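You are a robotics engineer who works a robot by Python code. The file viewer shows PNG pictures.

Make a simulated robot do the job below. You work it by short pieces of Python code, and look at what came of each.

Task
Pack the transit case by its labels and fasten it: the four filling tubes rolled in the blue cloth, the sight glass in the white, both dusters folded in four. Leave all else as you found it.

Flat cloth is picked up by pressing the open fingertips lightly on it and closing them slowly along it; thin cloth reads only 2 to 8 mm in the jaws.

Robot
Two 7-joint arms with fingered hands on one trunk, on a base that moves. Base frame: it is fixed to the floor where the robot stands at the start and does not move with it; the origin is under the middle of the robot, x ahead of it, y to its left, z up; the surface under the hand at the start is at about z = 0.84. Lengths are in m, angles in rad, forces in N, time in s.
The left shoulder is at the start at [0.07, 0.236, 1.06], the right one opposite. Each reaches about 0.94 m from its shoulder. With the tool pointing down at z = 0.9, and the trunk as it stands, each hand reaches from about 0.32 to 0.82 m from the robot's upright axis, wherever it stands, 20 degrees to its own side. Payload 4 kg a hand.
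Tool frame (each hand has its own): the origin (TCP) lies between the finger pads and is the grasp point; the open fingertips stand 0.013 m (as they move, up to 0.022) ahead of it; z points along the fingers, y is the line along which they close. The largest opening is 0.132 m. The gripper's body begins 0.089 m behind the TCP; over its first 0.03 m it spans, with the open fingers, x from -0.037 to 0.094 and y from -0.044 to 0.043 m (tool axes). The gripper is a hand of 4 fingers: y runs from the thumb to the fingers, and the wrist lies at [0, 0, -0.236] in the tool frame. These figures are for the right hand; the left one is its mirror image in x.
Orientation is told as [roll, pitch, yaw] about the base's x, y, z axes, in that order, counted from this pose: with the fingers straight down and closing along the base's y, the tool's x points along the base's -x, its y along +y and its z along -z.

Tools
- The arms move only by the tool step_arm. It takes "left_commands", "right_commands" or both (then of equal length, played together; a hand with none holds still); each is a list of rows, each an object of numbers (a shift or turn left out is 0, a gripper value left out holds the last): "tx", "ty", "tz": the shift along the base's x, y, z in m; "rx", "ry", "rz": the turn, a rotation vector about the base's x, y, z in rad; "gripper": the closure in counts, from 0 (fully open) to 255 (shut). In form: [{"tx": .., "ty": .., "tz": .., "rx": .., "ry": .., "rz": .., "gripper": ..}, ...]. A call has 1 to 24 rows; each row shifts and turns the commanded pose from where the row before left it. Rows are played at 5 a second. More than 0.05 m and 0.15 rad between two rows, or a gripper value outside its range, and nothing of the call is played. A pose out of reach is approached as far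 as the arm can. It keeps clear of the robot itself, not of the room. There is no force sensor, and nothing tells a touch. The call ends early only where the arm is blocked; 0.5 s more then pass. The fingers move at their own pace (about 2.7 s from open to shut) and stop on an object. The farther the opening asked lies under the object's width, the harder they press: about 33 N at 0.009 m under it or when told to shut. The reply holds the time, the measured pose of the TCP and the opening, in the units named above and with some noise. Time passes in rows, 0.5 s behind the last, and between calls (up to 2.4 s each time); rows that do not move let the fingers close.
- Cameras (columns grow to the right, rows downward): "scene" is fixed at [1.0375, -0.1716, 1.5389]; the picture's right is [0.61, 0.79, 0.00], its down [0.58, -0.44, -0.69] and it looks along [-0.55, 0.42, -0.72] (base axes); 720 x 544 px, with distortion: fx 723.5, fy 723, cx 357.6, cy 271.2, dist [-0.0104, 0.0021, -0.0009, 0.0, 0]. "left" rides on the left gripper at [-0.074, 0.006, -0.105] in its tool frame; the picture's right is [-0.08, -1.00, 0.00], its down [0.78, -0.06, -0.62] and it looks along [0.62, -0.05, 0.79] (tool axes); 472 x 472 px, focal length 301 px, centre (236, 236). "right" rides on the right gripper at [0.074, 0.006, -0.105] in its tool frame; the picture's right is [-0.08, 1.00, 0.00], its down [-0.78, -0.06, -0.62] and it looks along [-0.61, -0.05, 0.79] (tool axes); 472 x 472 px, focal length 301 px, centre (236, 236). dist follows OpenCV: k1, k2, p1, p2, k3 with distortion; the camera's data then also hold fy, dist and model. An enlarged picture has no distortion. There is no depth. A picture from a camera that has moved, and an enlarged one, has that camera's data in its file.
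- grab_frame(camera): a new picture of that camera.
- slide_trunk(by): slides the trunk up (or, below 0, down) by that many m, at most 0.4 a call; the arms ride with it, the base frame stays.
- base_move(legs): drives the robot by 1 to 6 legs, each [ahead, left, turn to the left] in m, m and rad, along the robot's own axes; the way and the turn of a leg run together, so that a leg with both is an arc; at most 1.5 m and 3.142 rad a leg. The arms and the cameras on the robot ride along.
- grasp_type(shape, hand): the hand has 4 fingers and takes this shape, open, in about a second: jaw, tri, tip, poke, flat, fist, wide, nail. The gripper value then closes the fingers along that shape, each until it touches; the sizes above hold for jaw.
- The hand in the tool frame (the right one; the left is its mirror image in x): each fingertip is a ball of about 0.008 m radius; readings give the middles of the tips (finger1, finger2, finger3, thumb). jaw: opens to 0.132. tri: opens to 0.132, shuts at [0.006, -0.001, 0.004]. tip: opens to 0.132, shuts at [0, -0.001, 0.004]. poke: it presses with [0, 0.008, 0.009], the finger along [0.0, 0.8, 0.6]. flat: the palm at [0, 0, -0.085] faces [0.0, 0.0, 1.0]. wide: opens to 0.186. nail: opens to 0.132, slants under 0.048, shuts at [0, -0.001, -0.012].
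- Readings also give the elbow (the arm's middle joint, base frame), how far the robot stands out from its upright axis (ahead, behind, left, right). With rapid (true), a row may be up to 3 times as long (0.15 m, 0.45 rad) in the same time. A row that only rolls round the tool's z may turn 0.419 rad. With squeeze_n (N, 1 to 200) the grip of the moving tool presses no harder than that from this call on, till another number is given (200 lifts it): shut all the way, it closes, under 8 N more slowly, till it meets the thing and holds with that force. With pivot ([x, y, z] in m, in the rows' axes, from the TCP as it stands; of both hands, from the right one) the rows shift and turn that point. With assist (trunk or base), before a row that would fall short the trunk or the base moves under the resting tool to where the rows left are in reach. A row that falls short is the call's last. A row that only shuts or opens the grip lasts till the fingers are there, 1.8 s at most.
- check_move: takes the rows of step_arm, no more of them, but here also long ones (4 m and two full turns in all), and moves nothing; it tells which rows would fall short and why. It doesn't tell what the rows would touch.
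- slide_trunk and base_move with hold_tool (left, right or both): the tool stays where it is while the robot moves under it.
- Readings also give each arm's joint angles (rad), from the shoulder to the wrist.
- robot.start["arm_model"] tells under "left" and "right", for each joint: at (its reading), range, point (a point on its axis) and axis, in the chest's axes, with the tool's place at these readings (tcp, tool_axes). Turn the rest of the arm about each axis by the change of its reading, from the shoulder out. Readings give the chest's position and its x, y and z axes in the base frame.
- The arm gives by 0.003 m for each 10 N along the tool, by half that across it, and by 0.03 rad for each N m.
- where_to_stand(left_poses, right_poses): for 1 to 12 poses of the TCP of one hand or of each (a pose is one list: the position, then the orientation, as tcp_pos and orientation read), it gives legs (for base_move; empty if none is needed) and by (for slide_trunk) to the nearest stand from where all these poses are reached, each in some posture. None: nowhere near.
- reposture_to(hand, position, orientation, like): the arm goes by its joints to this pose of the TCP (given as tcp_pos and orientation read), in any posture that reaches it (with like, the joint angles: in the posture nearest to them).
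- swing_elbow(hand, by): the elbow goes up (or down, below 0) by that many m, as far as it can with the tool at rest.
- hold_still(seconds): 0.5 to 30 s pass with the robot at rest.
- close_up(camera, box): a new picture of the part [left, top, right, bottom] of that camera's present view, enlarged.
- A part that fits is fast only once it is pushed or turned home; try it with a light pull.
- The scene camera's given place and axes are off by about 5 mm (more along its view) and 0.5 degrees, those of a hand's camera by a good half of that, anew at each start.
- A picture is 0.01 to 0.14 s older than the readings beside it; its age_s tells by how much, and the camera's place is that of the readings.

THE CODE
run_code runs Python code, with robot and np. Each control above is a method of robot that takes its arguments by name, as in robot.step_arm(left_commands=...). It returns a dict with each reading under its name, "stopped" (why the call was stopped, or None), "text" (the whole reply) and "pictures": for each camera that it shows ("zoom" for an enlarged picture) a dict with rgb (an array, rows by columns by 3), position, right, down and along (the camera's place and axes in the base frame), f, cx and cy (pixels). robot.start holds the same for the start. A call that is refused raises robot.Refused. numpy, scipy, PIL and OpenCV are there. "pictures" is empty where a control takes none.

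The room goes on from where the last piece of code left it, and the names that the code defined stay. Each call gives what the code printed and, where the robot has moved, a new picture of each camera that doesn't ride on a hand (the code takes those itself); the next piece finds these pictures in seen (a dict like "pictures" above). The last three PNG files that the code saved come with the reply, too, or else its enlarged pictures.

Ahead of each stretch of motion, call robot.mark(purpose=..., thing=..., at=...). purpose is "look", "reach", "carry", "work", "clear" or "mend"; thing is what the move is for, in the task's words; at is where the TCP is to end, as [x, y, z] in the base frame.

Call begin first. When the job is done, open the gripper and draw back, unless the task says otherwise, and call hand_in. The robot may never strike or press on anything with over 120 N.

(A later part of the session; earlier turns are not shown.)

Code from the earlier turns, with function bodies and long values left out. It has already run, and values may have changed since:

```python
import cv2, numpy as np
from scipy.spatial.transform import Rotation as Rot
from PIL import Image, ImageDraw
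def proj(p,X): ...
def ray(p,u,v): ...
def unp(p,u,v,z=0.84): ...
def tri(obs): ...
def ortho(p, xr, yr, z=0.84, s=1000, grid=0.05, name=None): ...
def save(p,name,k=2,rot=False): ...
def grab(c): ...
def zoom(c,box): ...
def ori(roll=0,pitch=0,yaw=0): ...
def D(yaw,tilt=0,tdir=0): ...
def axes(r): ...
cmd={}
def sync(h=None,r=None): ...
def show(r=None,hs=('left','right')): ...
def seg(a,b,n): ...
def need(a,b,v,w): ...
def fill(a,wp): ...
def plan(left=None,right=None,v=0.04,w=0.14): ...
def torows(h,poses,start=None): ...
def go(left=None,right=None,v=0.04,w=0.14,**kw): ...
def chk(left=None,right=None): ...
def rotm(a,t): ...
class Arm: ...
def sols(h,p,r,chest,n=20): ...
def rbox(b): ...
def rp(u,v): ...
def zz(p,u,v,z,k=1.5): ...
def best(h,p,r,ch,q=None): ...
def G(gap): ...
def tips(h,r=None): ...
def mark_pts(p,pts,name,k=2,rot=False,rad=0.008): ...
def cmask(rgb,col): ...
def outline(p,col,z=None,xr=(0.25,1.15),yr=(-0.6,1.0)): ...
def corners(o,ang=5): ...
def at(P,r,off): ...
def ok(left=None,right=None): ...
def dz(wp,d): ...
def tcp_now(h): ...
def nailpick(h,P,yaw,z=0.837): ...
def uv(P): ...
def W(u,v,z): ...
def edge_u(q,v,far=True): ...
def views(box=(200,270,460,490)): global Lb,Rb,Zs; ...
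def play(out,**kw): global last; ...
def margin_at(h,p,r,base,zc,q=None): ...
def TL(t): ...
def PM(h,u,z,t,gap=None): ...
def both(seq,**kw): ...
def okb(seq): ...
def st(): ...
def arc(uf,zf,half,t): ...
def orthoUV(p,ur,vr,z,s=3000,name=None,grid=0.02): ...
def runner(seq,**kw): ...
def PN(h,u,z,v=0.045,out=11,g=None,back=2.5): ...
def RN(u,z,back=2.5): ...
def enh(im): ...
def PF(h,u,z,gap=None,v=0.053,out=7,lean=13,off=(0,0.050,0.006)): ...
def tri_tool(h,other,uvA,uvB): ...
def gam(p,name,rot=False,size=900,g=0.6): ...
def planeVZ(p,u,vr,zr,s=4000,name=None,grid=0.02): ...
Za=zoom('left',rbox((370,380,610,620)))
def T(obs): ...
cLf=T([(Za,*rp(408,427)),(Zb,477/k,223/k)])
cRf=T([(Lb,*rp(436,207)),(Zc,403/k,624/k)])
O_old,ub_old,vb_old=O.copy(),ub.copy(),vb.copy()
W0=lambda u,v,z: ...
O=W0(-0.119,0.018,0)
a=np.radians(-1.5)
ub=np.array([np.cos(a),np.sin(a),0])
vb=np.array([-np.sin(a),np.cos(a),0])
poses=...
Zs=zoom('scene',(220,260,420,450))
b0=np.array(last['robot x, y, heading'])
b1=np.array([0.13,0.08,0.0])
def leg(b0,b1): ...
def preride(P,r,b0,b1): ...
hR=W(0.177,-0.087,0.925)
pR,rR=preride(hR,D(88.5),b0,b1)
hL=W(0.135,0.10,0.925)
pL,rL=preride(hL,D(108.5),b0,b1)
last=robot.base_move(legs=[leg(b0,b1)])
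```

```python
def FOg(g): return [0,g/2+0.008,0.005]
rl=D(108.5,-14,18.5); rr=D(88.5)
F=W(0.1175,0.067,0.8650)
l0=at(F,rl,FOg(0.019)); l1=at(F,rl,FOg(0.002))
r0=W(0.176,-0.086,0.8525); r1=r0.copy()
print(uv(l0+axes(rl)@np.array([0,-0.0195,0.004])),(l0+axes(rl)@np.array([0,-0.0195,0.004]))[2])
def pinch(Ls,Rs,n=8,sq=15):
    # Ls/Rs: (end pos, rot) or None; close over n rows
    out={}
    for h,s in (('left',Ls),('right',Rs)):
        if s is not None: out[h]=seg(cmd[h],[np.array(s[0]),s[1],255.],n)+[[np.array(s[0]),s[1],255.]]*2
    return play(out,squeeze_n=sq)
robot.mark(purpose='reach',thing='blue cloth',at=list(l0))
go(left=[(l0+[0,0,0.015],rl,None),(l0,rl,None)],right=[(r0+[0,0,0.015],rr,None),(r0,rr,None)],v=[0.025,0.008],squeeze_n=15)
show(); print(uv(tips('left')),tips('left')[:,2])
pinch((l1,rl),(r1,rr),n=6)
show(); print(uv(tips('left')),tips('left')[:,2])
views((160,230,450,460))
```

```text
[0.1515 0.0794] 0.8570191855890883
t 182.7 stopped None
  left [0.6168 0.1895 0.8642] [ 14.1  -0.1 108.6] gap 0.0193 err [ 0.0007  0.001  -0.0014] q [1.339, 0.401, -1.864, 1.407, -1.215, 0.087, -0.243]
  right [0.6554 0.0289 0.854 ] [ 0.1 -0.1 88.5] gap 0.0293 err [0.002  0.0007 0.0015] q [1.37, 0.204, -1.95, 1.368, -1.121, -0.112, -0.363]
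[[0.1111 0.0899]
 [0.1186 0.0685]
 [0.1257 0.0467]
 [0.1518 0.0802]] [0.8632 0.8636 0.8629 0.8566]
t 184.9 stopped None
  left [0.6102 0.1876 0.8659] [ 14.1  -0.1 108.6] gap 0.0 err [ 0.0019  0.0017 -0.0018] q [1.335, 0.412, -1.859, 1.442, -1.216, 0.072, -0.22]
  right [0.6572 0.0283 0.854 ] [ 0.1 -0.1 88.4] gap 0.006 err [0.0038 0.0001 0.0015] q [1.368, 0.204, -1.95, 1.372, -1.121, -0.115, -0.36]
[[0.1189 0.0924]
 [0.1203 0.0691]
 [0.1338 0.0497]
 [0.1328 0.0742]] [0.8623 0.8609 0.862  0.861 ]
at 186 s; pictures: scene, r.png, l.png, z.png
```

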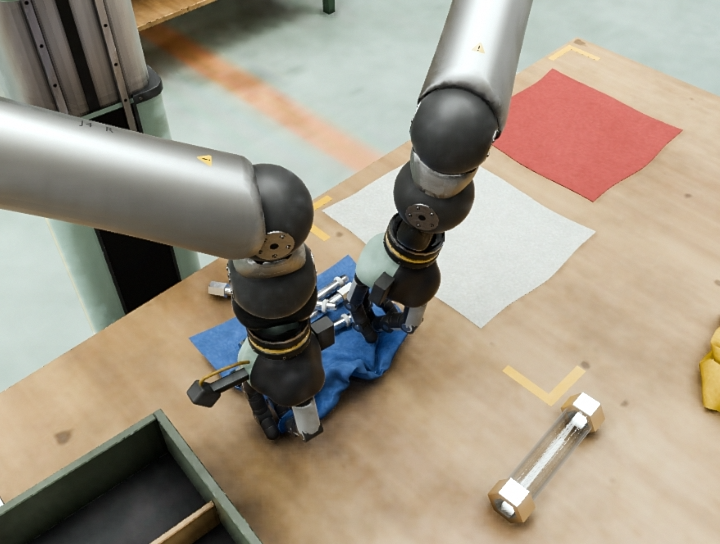

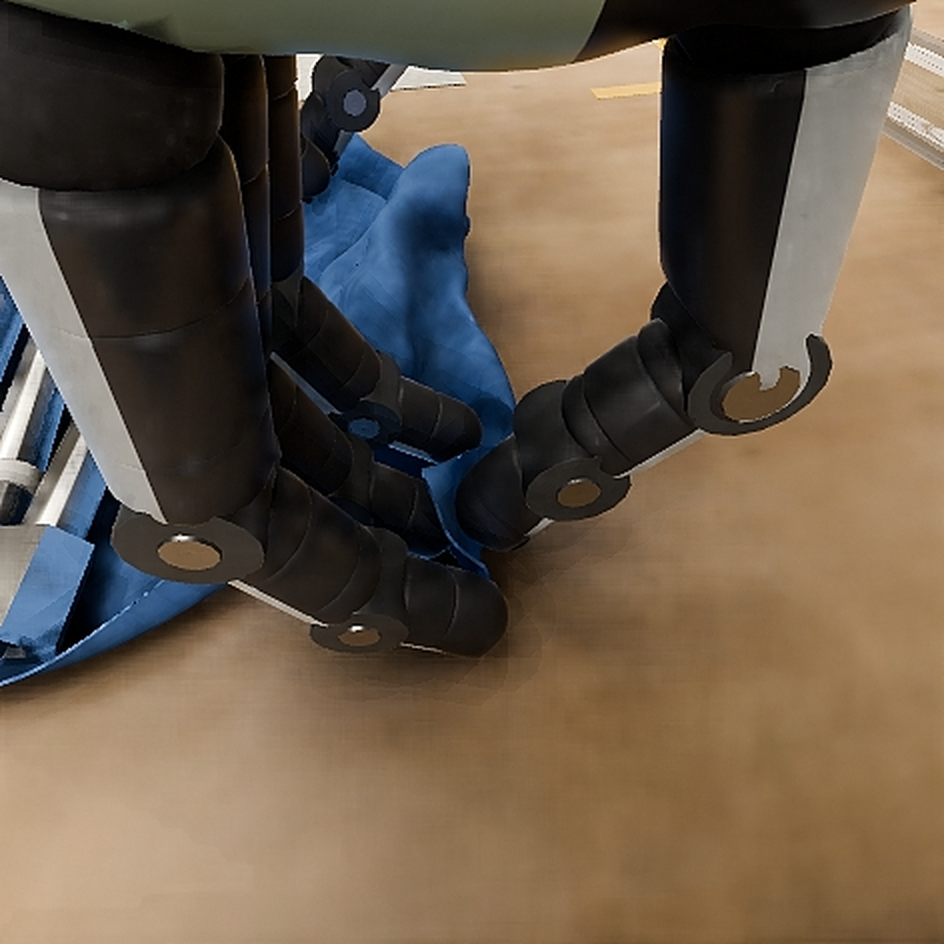

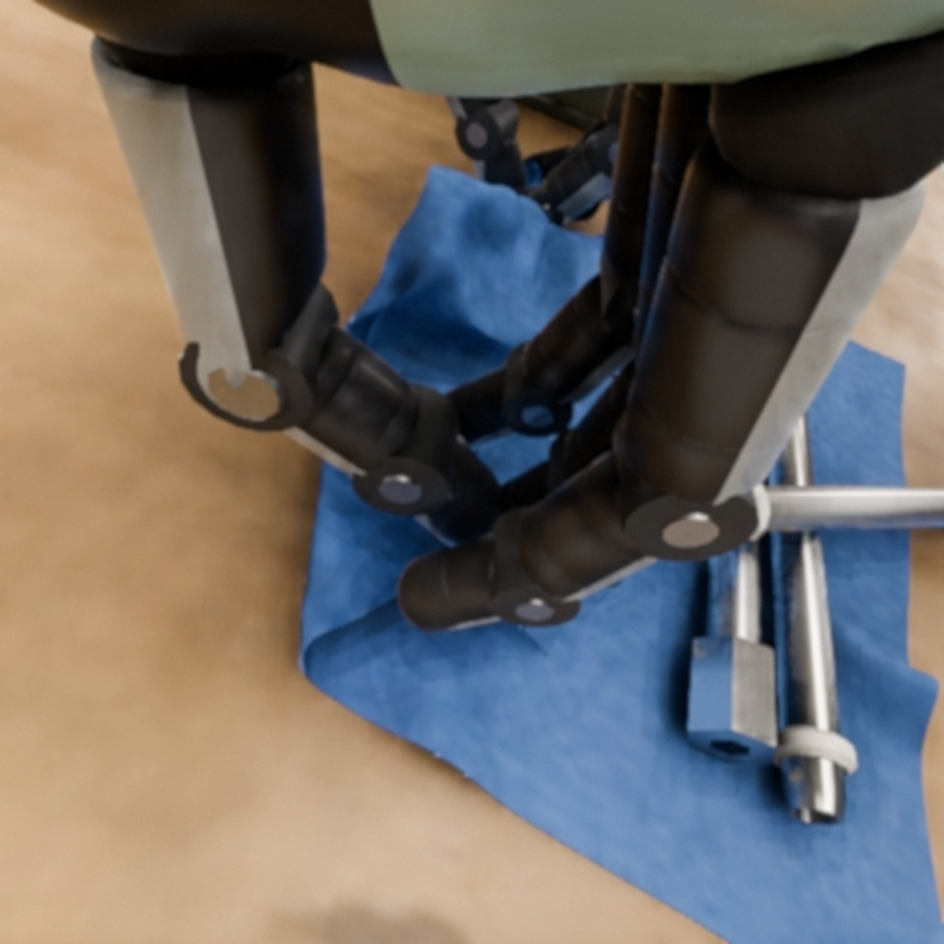

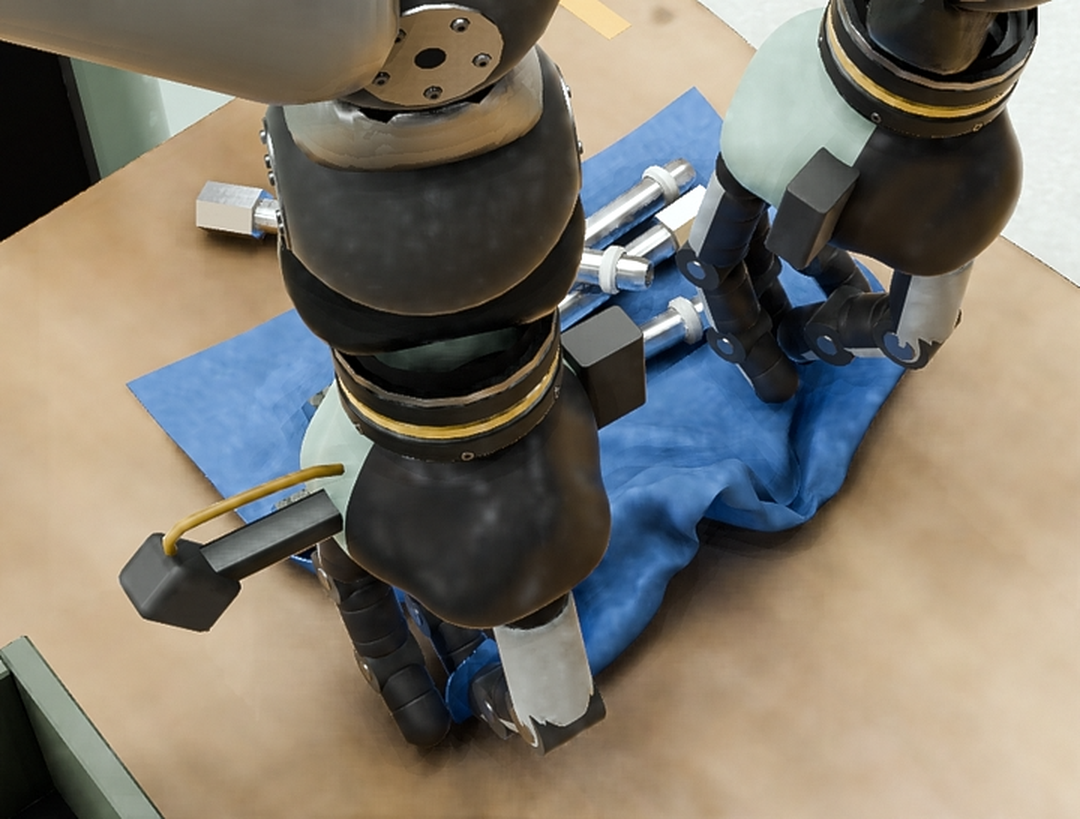

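```python
gam(zoom('left',rbox((340,400,640,700))),'a.png',True,size=944,g=0.55)
gam(zoom('scene',(330,280,430,360)),'b.png',size=1000,g=0.6)
gam(zoom('right',rbox((240,60,440,260))),'c.png',True,size=944,g=0.55)
```

```text
at 190 s; pictures: a.png, b.png, c.png
```

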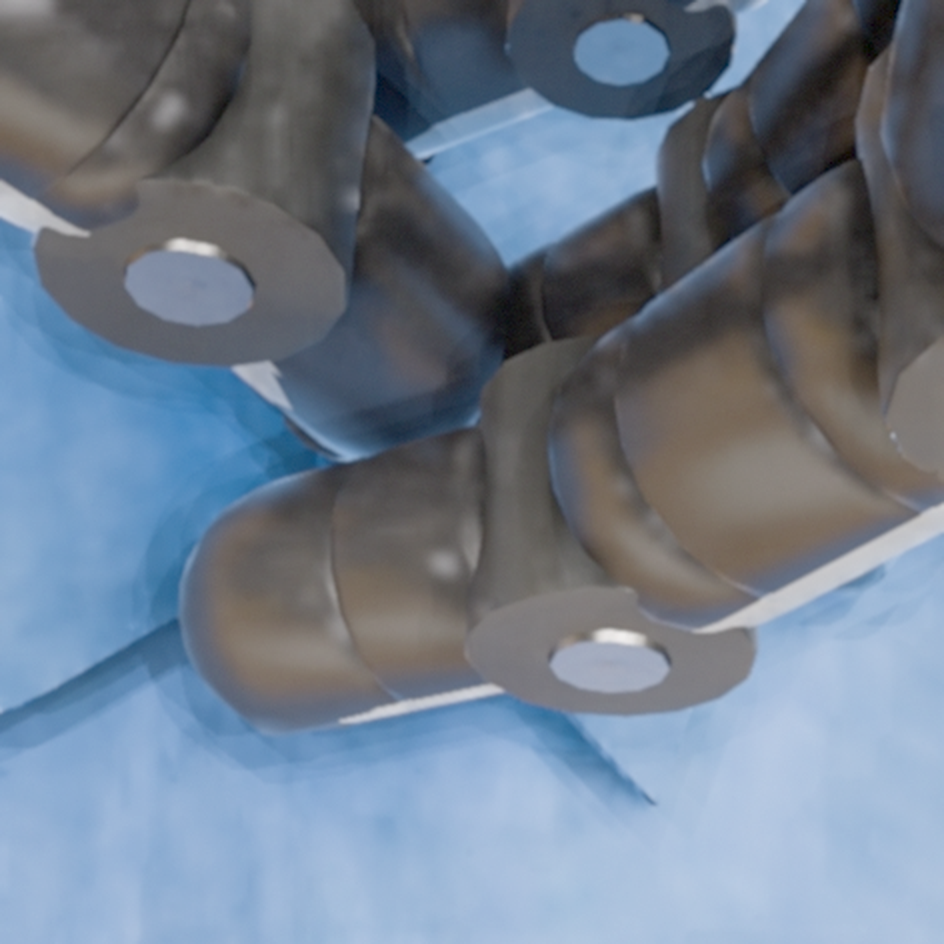

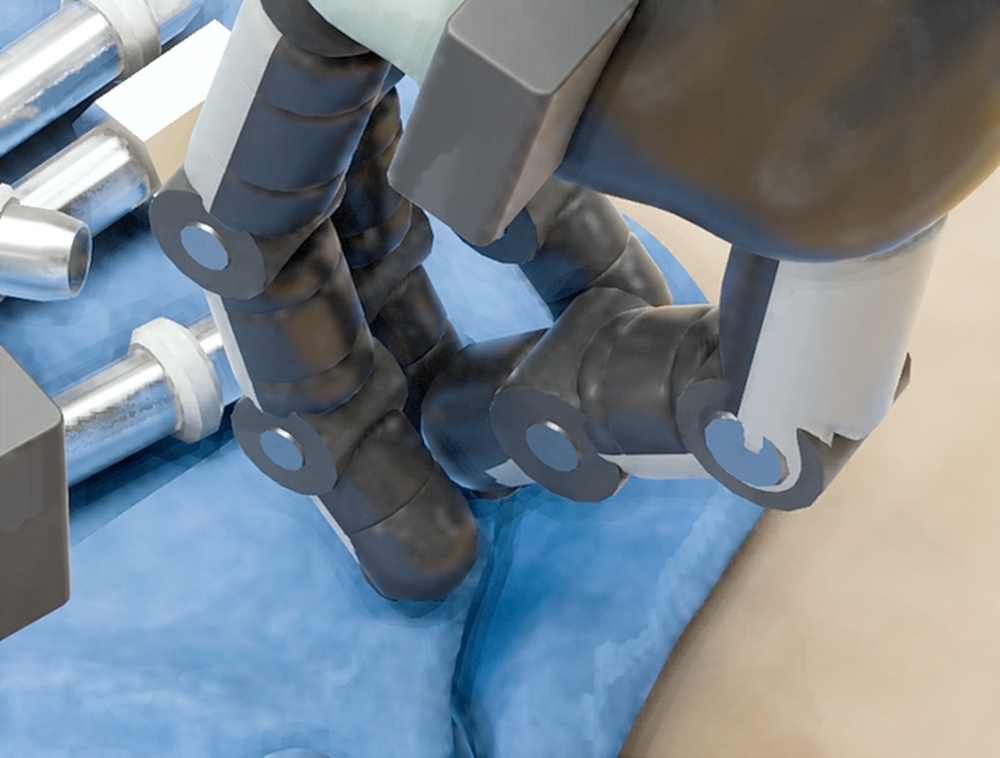

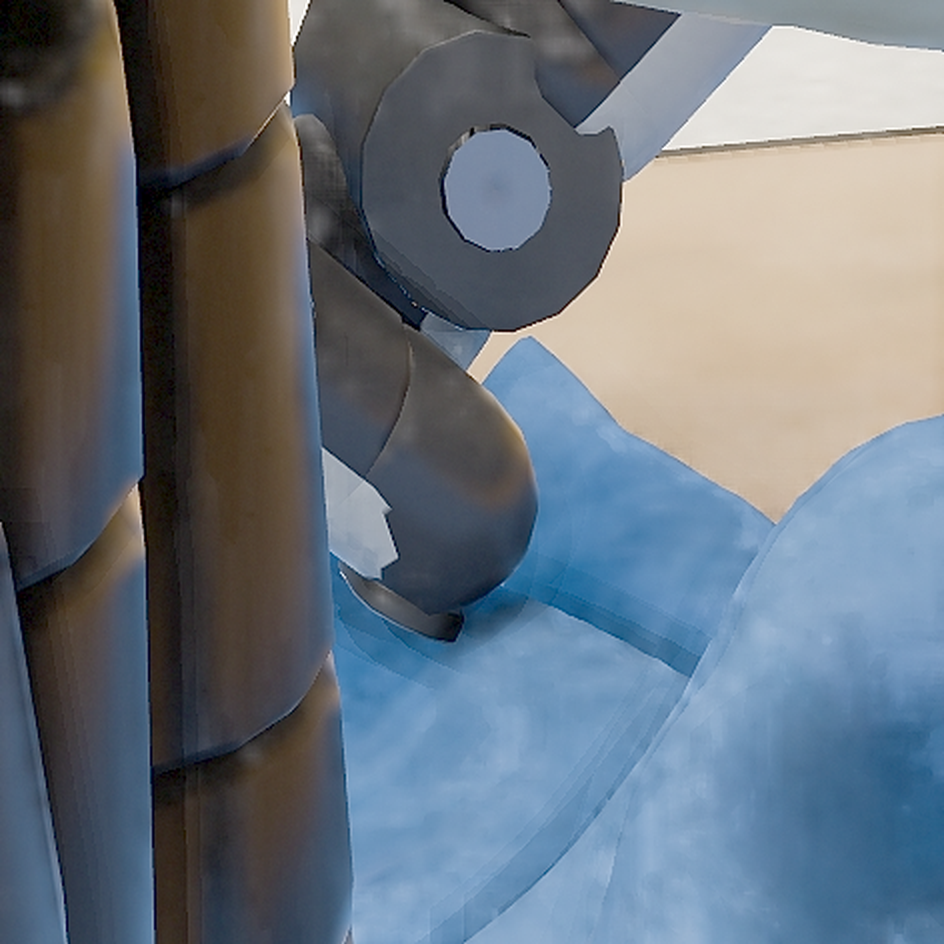

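```python
P=W(0.125,0.125,0.90)
w_=[(cmd['left'][0]+[0,0,0.02],None,G(0.01)),(P,D(-1.5),G(0.036))]
print(ok(w_,None))
robot.mark(purpose='mend',thing='blue cloth',at=list(P))
go(left=w_,v=0.02,w=0.145)
show()
views((160,230,450,460))
orthoUV(Zs,(-0.1,0.22),(-0.14,0.18),0.845,s=3000,name='r.png',grid=0.02)
```

```text
True
t 196.5 stopped None
  left [0.6093 0.2416 0.8988] [ 0.1 -0.2 -1.6] gap 0.0344 err [ 0.0014  0.0011 -0.0012] q [1.623, 0.52, -2.189, 1.826, -0.983, -0.103, -1.913]
  right [0.6573 0.0279 0.8541] [ 0.1 -0.1 88.4] gap 0.0035 err [ 0.0039 -0.0003  0.0016] q [1.37, 0.204, -1.95, 1.372, -1.121, -0.113, -0.36]
at 198 s; pictures: scene, l.png, z.png, r.png
```

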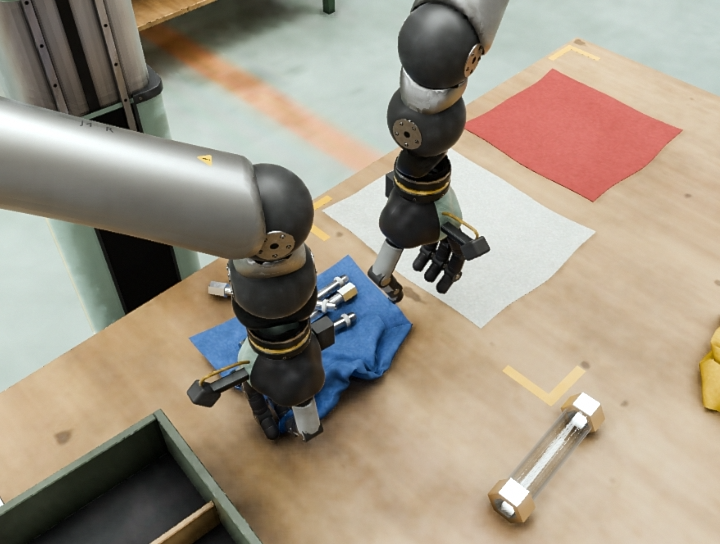

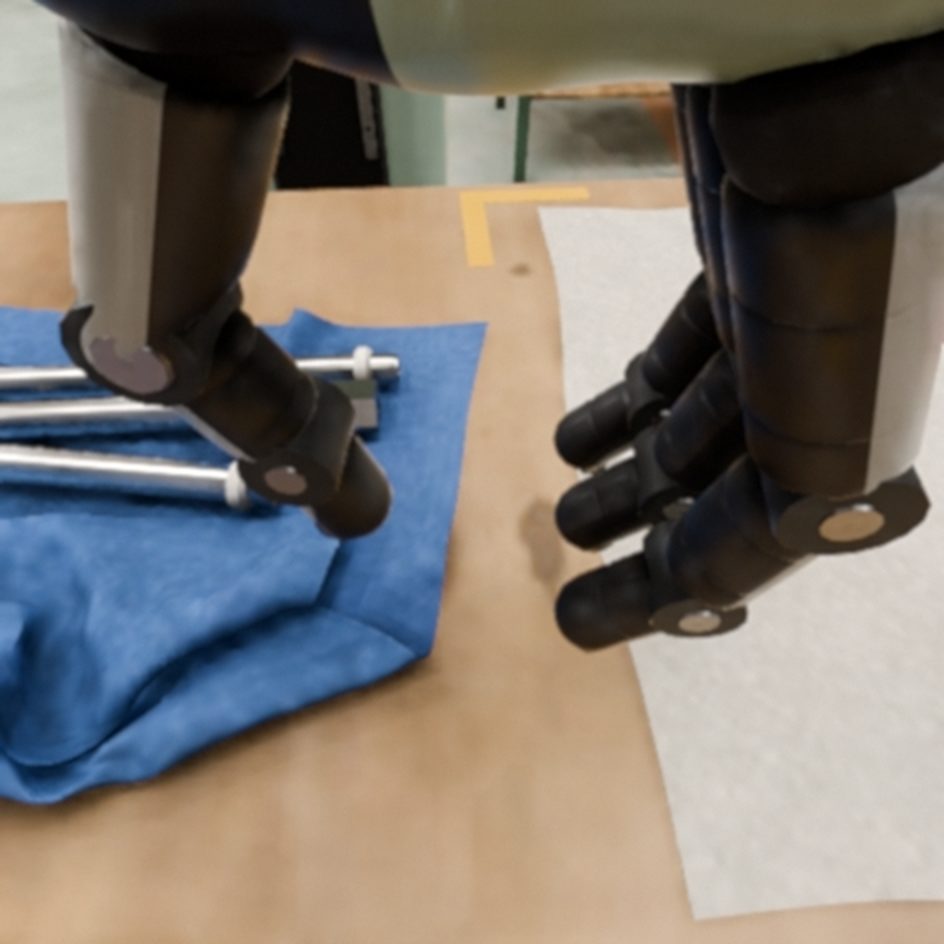

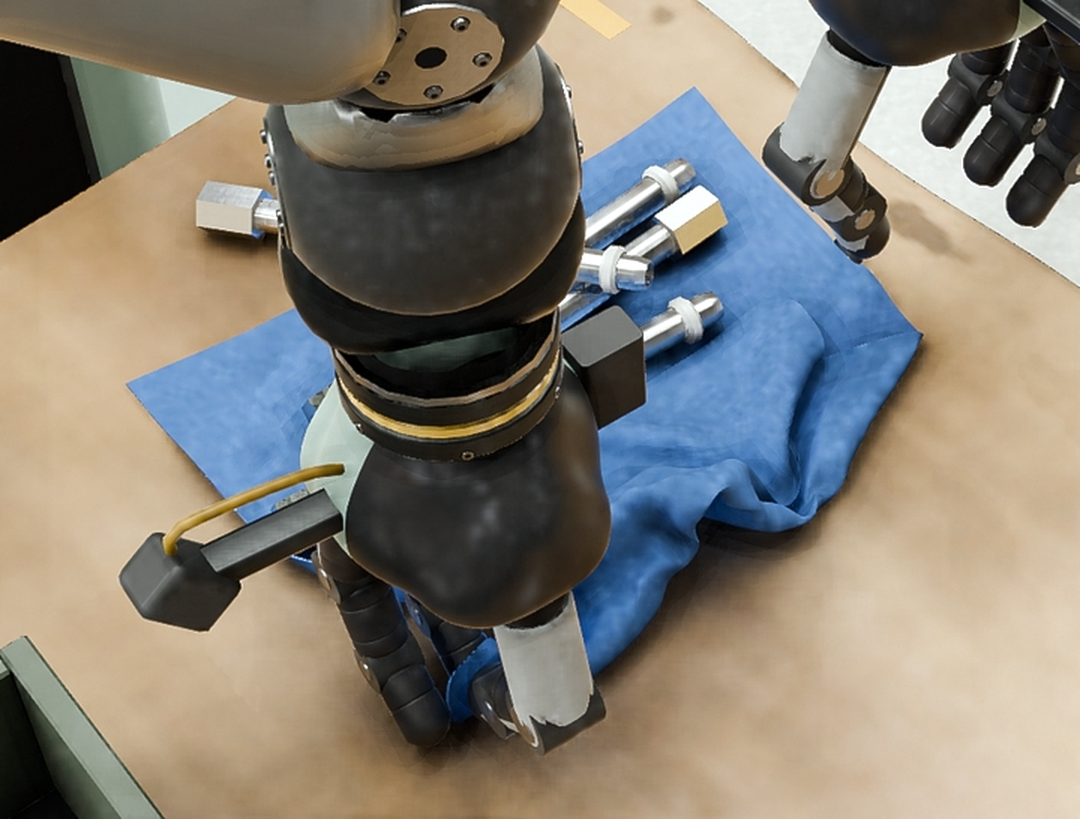

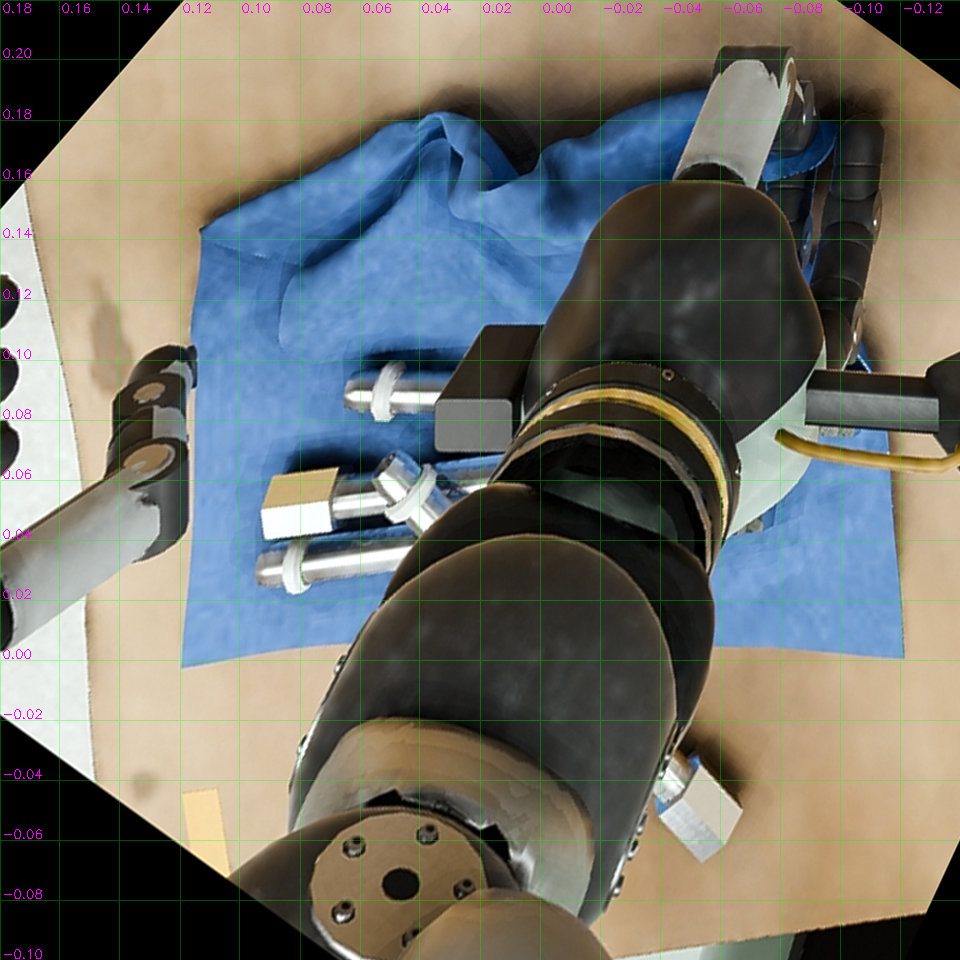

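```python
Za=zoom('left',rbox((200,460,460,720))); gam(Za,'a.png',True,size=944,g=0.7)
Zb=zoom('scene',(345,290,425,350)); gam(Zb,'b.png',size=944,g=0.8)
def clahe(p,name,rot=False,size=944):
    a=enh(p['rgb']); a=a[::-1,::-1] if rot else a
    im=Image.fromarray(a); k=size/im.width; im.resize((size,int(im.height*k)),Image.LANCZOS).save(name)
clahe(Zb,'c.png')
```

```text
at 199 s; pictures: a.png, b.png, c.png
```

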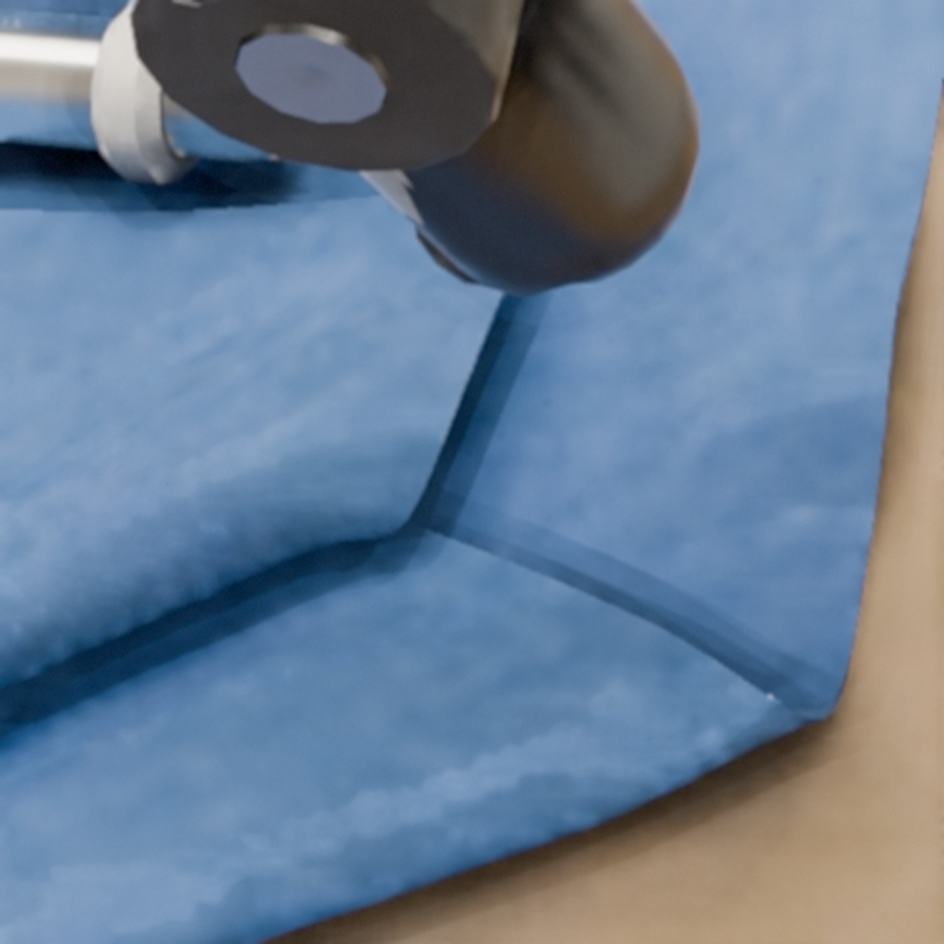

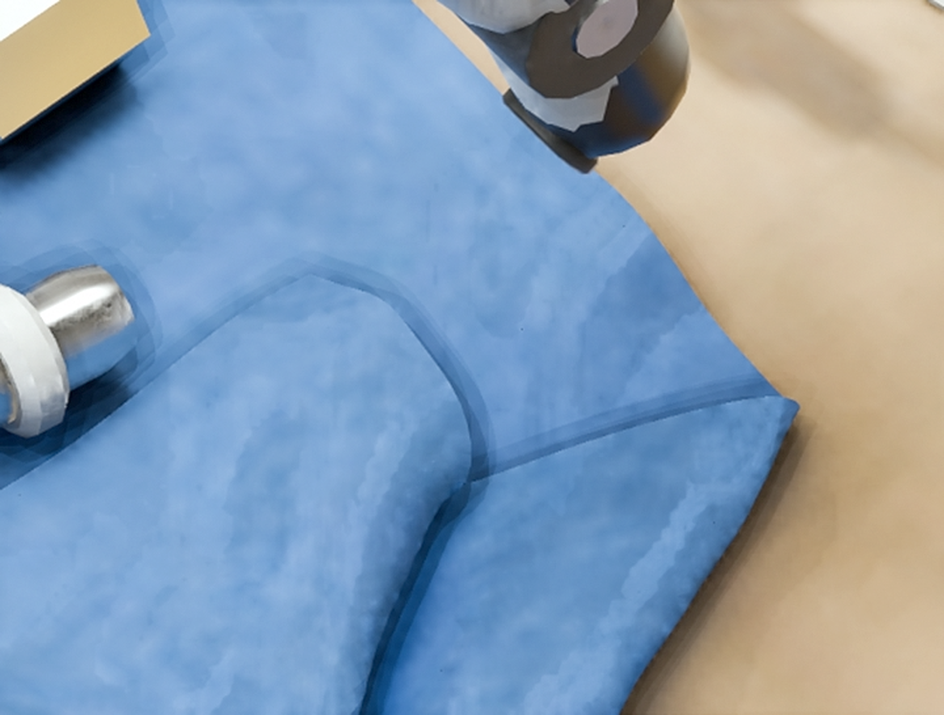

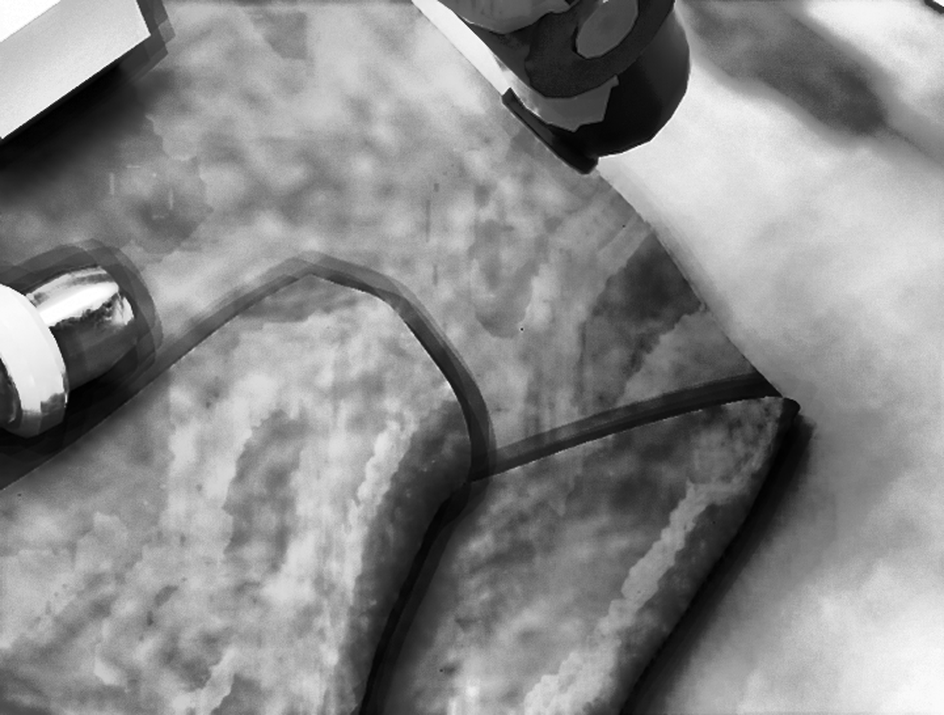

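```python
k=944/720
for z_ in (0.843,): print(uv(unp(Zb,305/k,275/k,z_)))
T([(Za,*rp(415,520)),(Zb,468/k,482/k)]); 
print(uv(unp(Za,*rp(470,380),0.852)),uv(unp(Zb,440/k,365/k,0.852)))
def TOg(g): return [0,-g/2-0.010,0.004]
def DT(yaw,t): return D(yaw,t,yaw+90)   # t>0: thumb lower than fingers
rl=DT(-11.5,4)
l0=at(W(0.120,0.058,0.8485),rl,TOg(0.03)); l1=at(W(0.121,0.066,0.8495),rl,TOg(0.003))
print(l0,l1,(l0+axes(rl)@FOg(0.03))[2])
```

```text
[0.0973 0.0833]
[0.6085 0.1969 0.8408] [0.1267 0.0815] [0.0016 0.0016]
[0.118 0.086] [0.1214 0.0828]
[0.6061 0.1978 0.8542] [0.6046 0.1926 0.8543] 0.8508507466894583
at 199 s; pictures: none, as the robot has not moved
```

```python
l0=at(W(0.116,0.059,0.8490),rl,TOg(0.03)); l1=at(W(0.117,0.068,0.850),rl,TOg(0.003))
robot.mark(purpose='mend',thing='blue cloth',at=list(l0))
go(left=[(l0+[0,0,0.014],rl,G(0.03)),(l0,rl,None)],v=[0.02,0.007],squeeze_n=15)
show(hs=['left']); print(uv(tips('left')),tips('left')[:,2])
pinch((l1,rl),None,n=7)
show(hs=['left']); print(uv(tips('left')),tips('left')[:,2])
views((260,230,470,400))
```

```text
t 200.7 stopped None
  left [0.6053 0.198  0.8579] [  3.8   0.  -11.4] gap 0.0302 err [ 0.0032 -0.0009  0.0032] q [1.497, 0.344, -2.157, 1.691, -1.031, -0.169, -2.012]
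[[0.1499 0.1008]
 [0.1283 0.1053]
 [0.1049 0.1084]
 [0.1195 0.0587]] [0.8551 0.8543 0.8545 0.8541]
t 203.6 stopped None
  left [0.6029 0.1941 0.8538] [  4.   -0.1 -11.3] gap 0.0023 err [ 0.0023 -0.0006 -0.001 ] q [1.492, 0.33, -2.157, 1.688, -1.035, -0.175, -1.998]
[[0.1444 0.0766]
 [0.1232 0.092 ]
 [0.0993 0.0851]
 [0.1203 0.0758]] [0.8518 0.8483 0.852  0.8539]
at 204 s; pictures: scene, r.png, l.png, z.png
```

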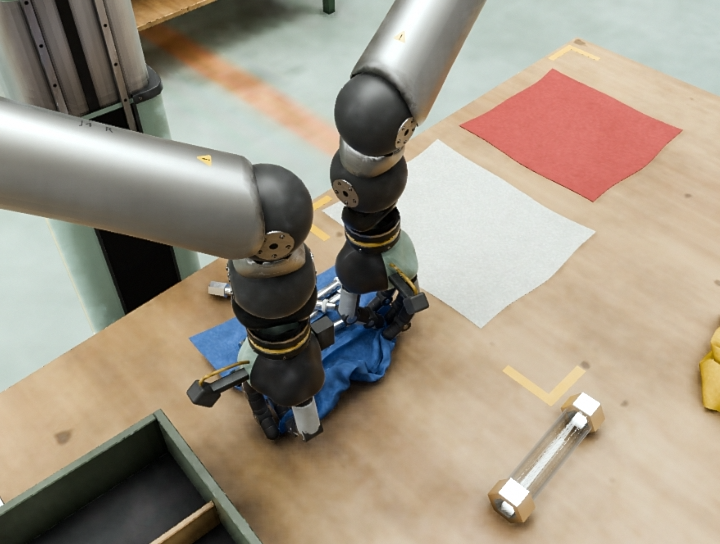

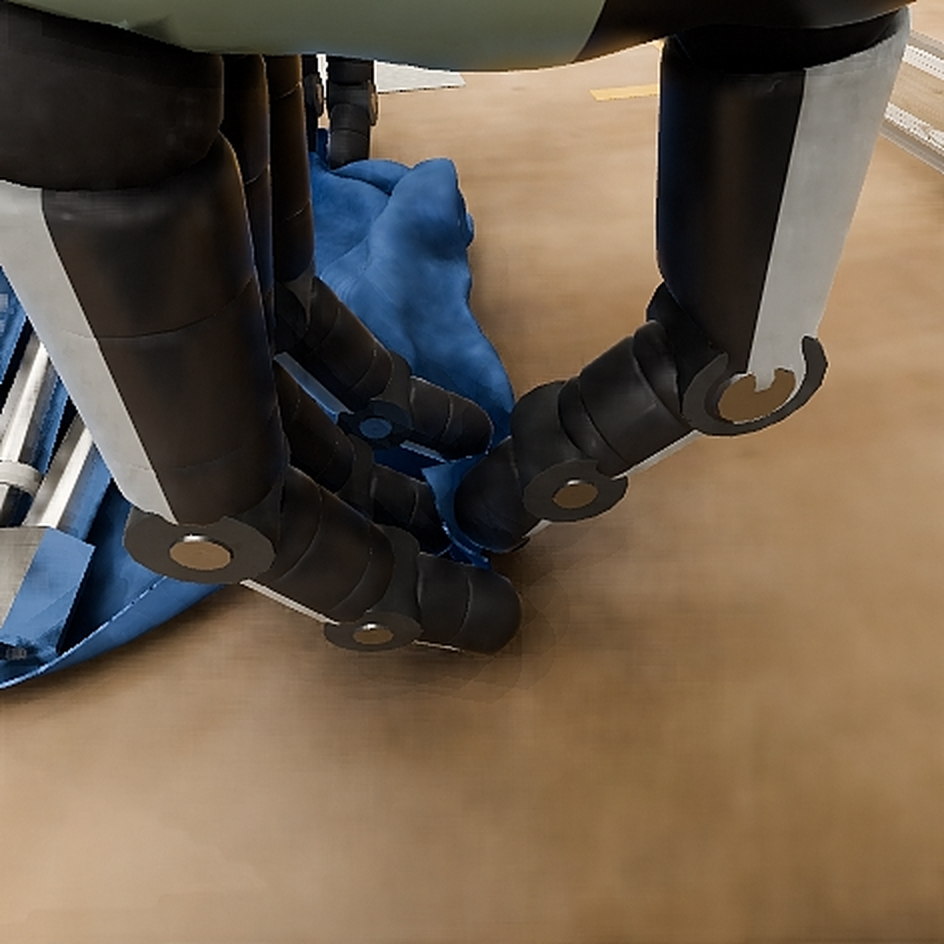

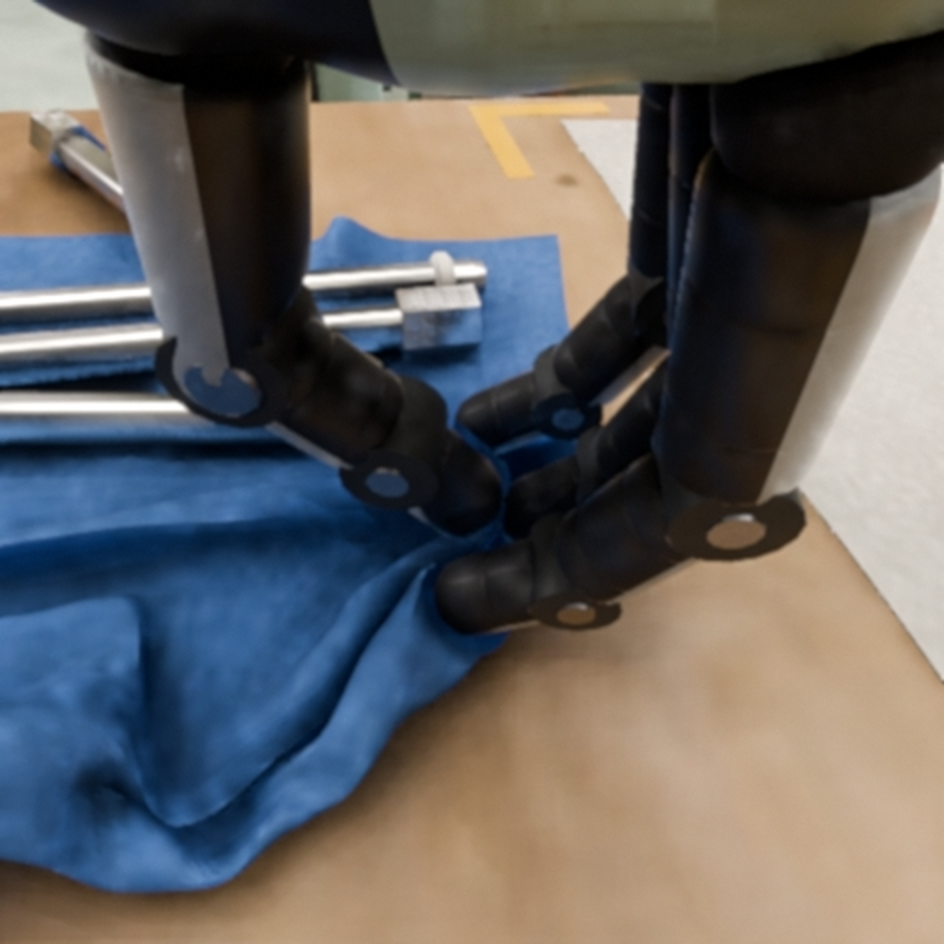

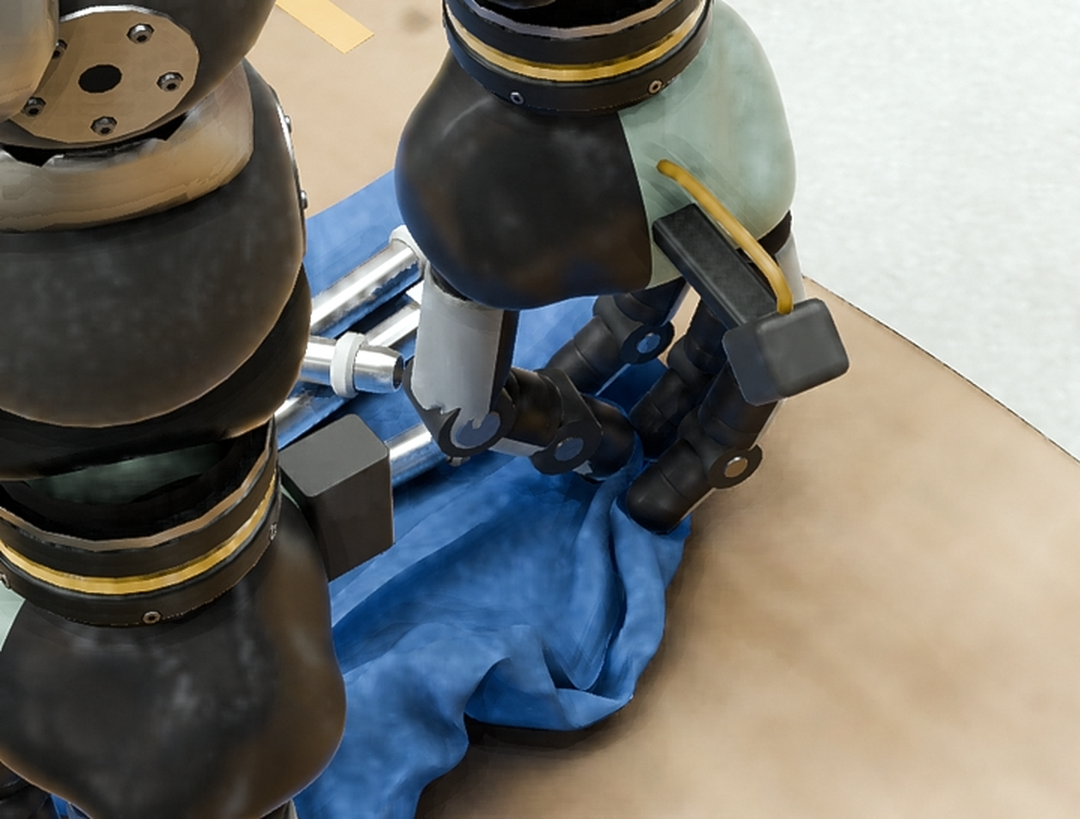

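```python
PL=W(0.145,0.085,0.882); PR=W(0.20,-0.095,0.882)
robot.mark(purpose='mend',thing='blue cloth',at=list(PL))
go(left=[(cmd['left'][0]+[0,0,0.01],None,None),(PL,D(-1.5),None)],right=[(cmd['right'][0]+[0,0,0.01],None,None),(PR,None,None)],v=[0.006,0.01])
show()
views((230,230,470,460))
```

```text
t 206.4 stopped None
  left [0.6295 0.1998 0.8799] [-0.1  0.2 -1.5] gap 0.0015 err [ 0.0027 -0.0002 -0.0021] q [1.522, 0.412, -2.096, 1.67, -1.033, -0.098, -1.927]
  right [0.6784 0.017  0.8794] [ 0.1  0.2 88.4] gap 0.0 err [ 0.0013 -0.0016 -0.0026] q [1.417, 0.223, -1.93, 1.358, -1.155, -0.068, -0.393]
at 207 s; pictures: scene, r.png, l.png, z.png
```

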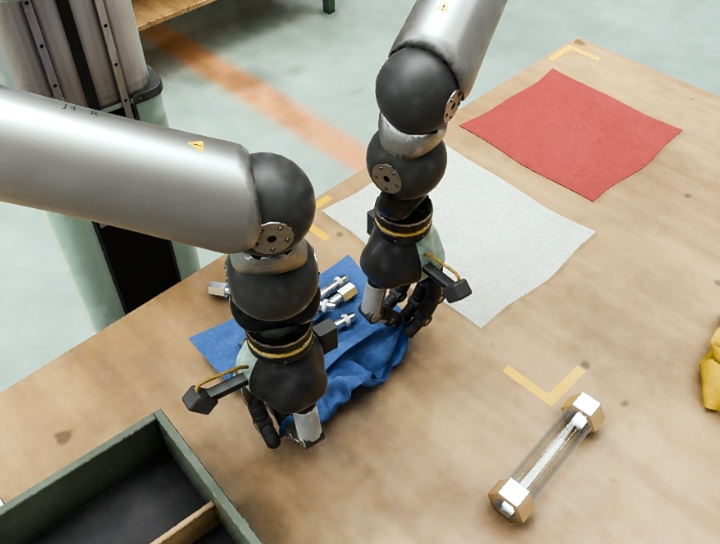

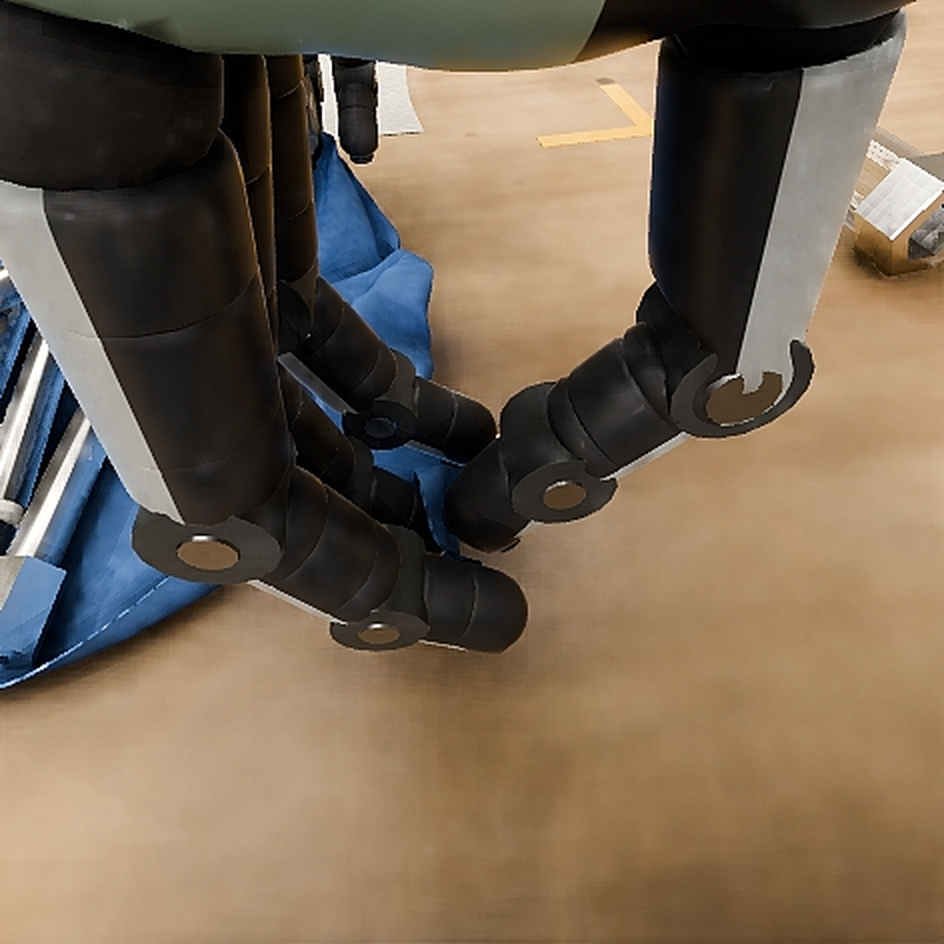

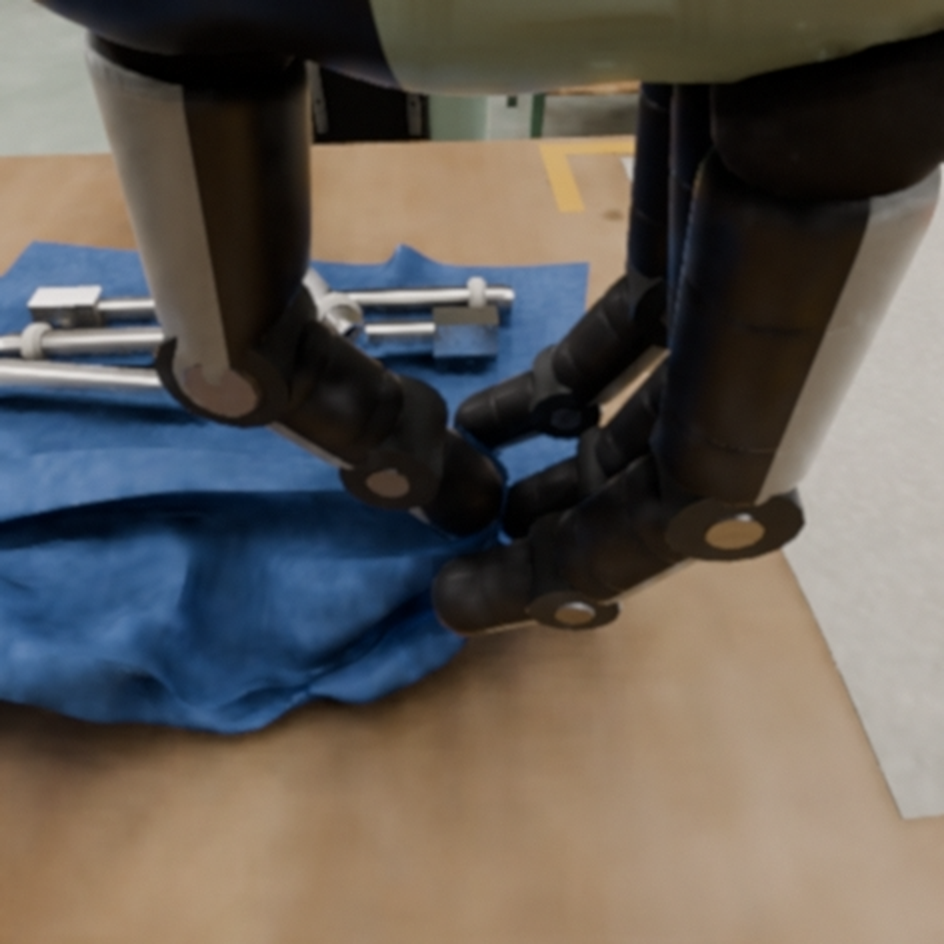

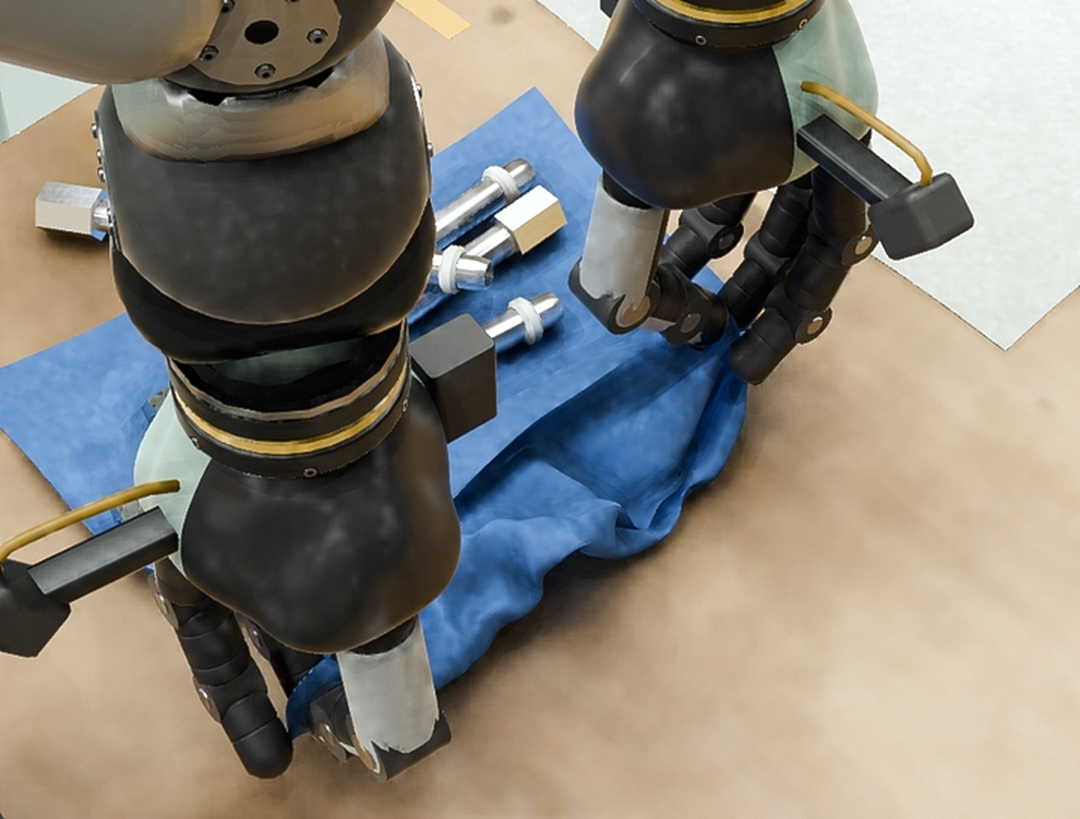

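```python
wl=[(W(0.225,0.106,0.903),None,None),(W(0.288,0.108,0.868),None,None)]
wr=[(W(0.235,-0.108,0.903),None,None),(W(0.288,-0.108,0.868),None,None)]
print(ok(wl,wr))
robot.mark(purpose='mend',thing='blue cloth',at=list(wl[-1][0]))
go(left=wl,right=wr,v=[0.016,0.011])
show()
views((200,230,520,500))
```

```text
True
t 209.7 stopped None
  left [0.7714 0.2184 0.8658] [-0.1 -0.1 -1.5] gap 0.0012 err [ 0.001  -0.0008 -0.0022] q [1.468, 0.19, -2.155, 0.983, -0.997, 0.227, -2.279]
  right [0.7685 0.005  0.8648] [ 0.1  0.1 88.4] gap 0.0 err [ 0.0038  0.0017 -0.0032] q [1.389, 0.044, -2.004, 0.829, -1.117, 0.148, -0.679]
at 210 s; pictures: scene, r.png, l.png, z.png
```

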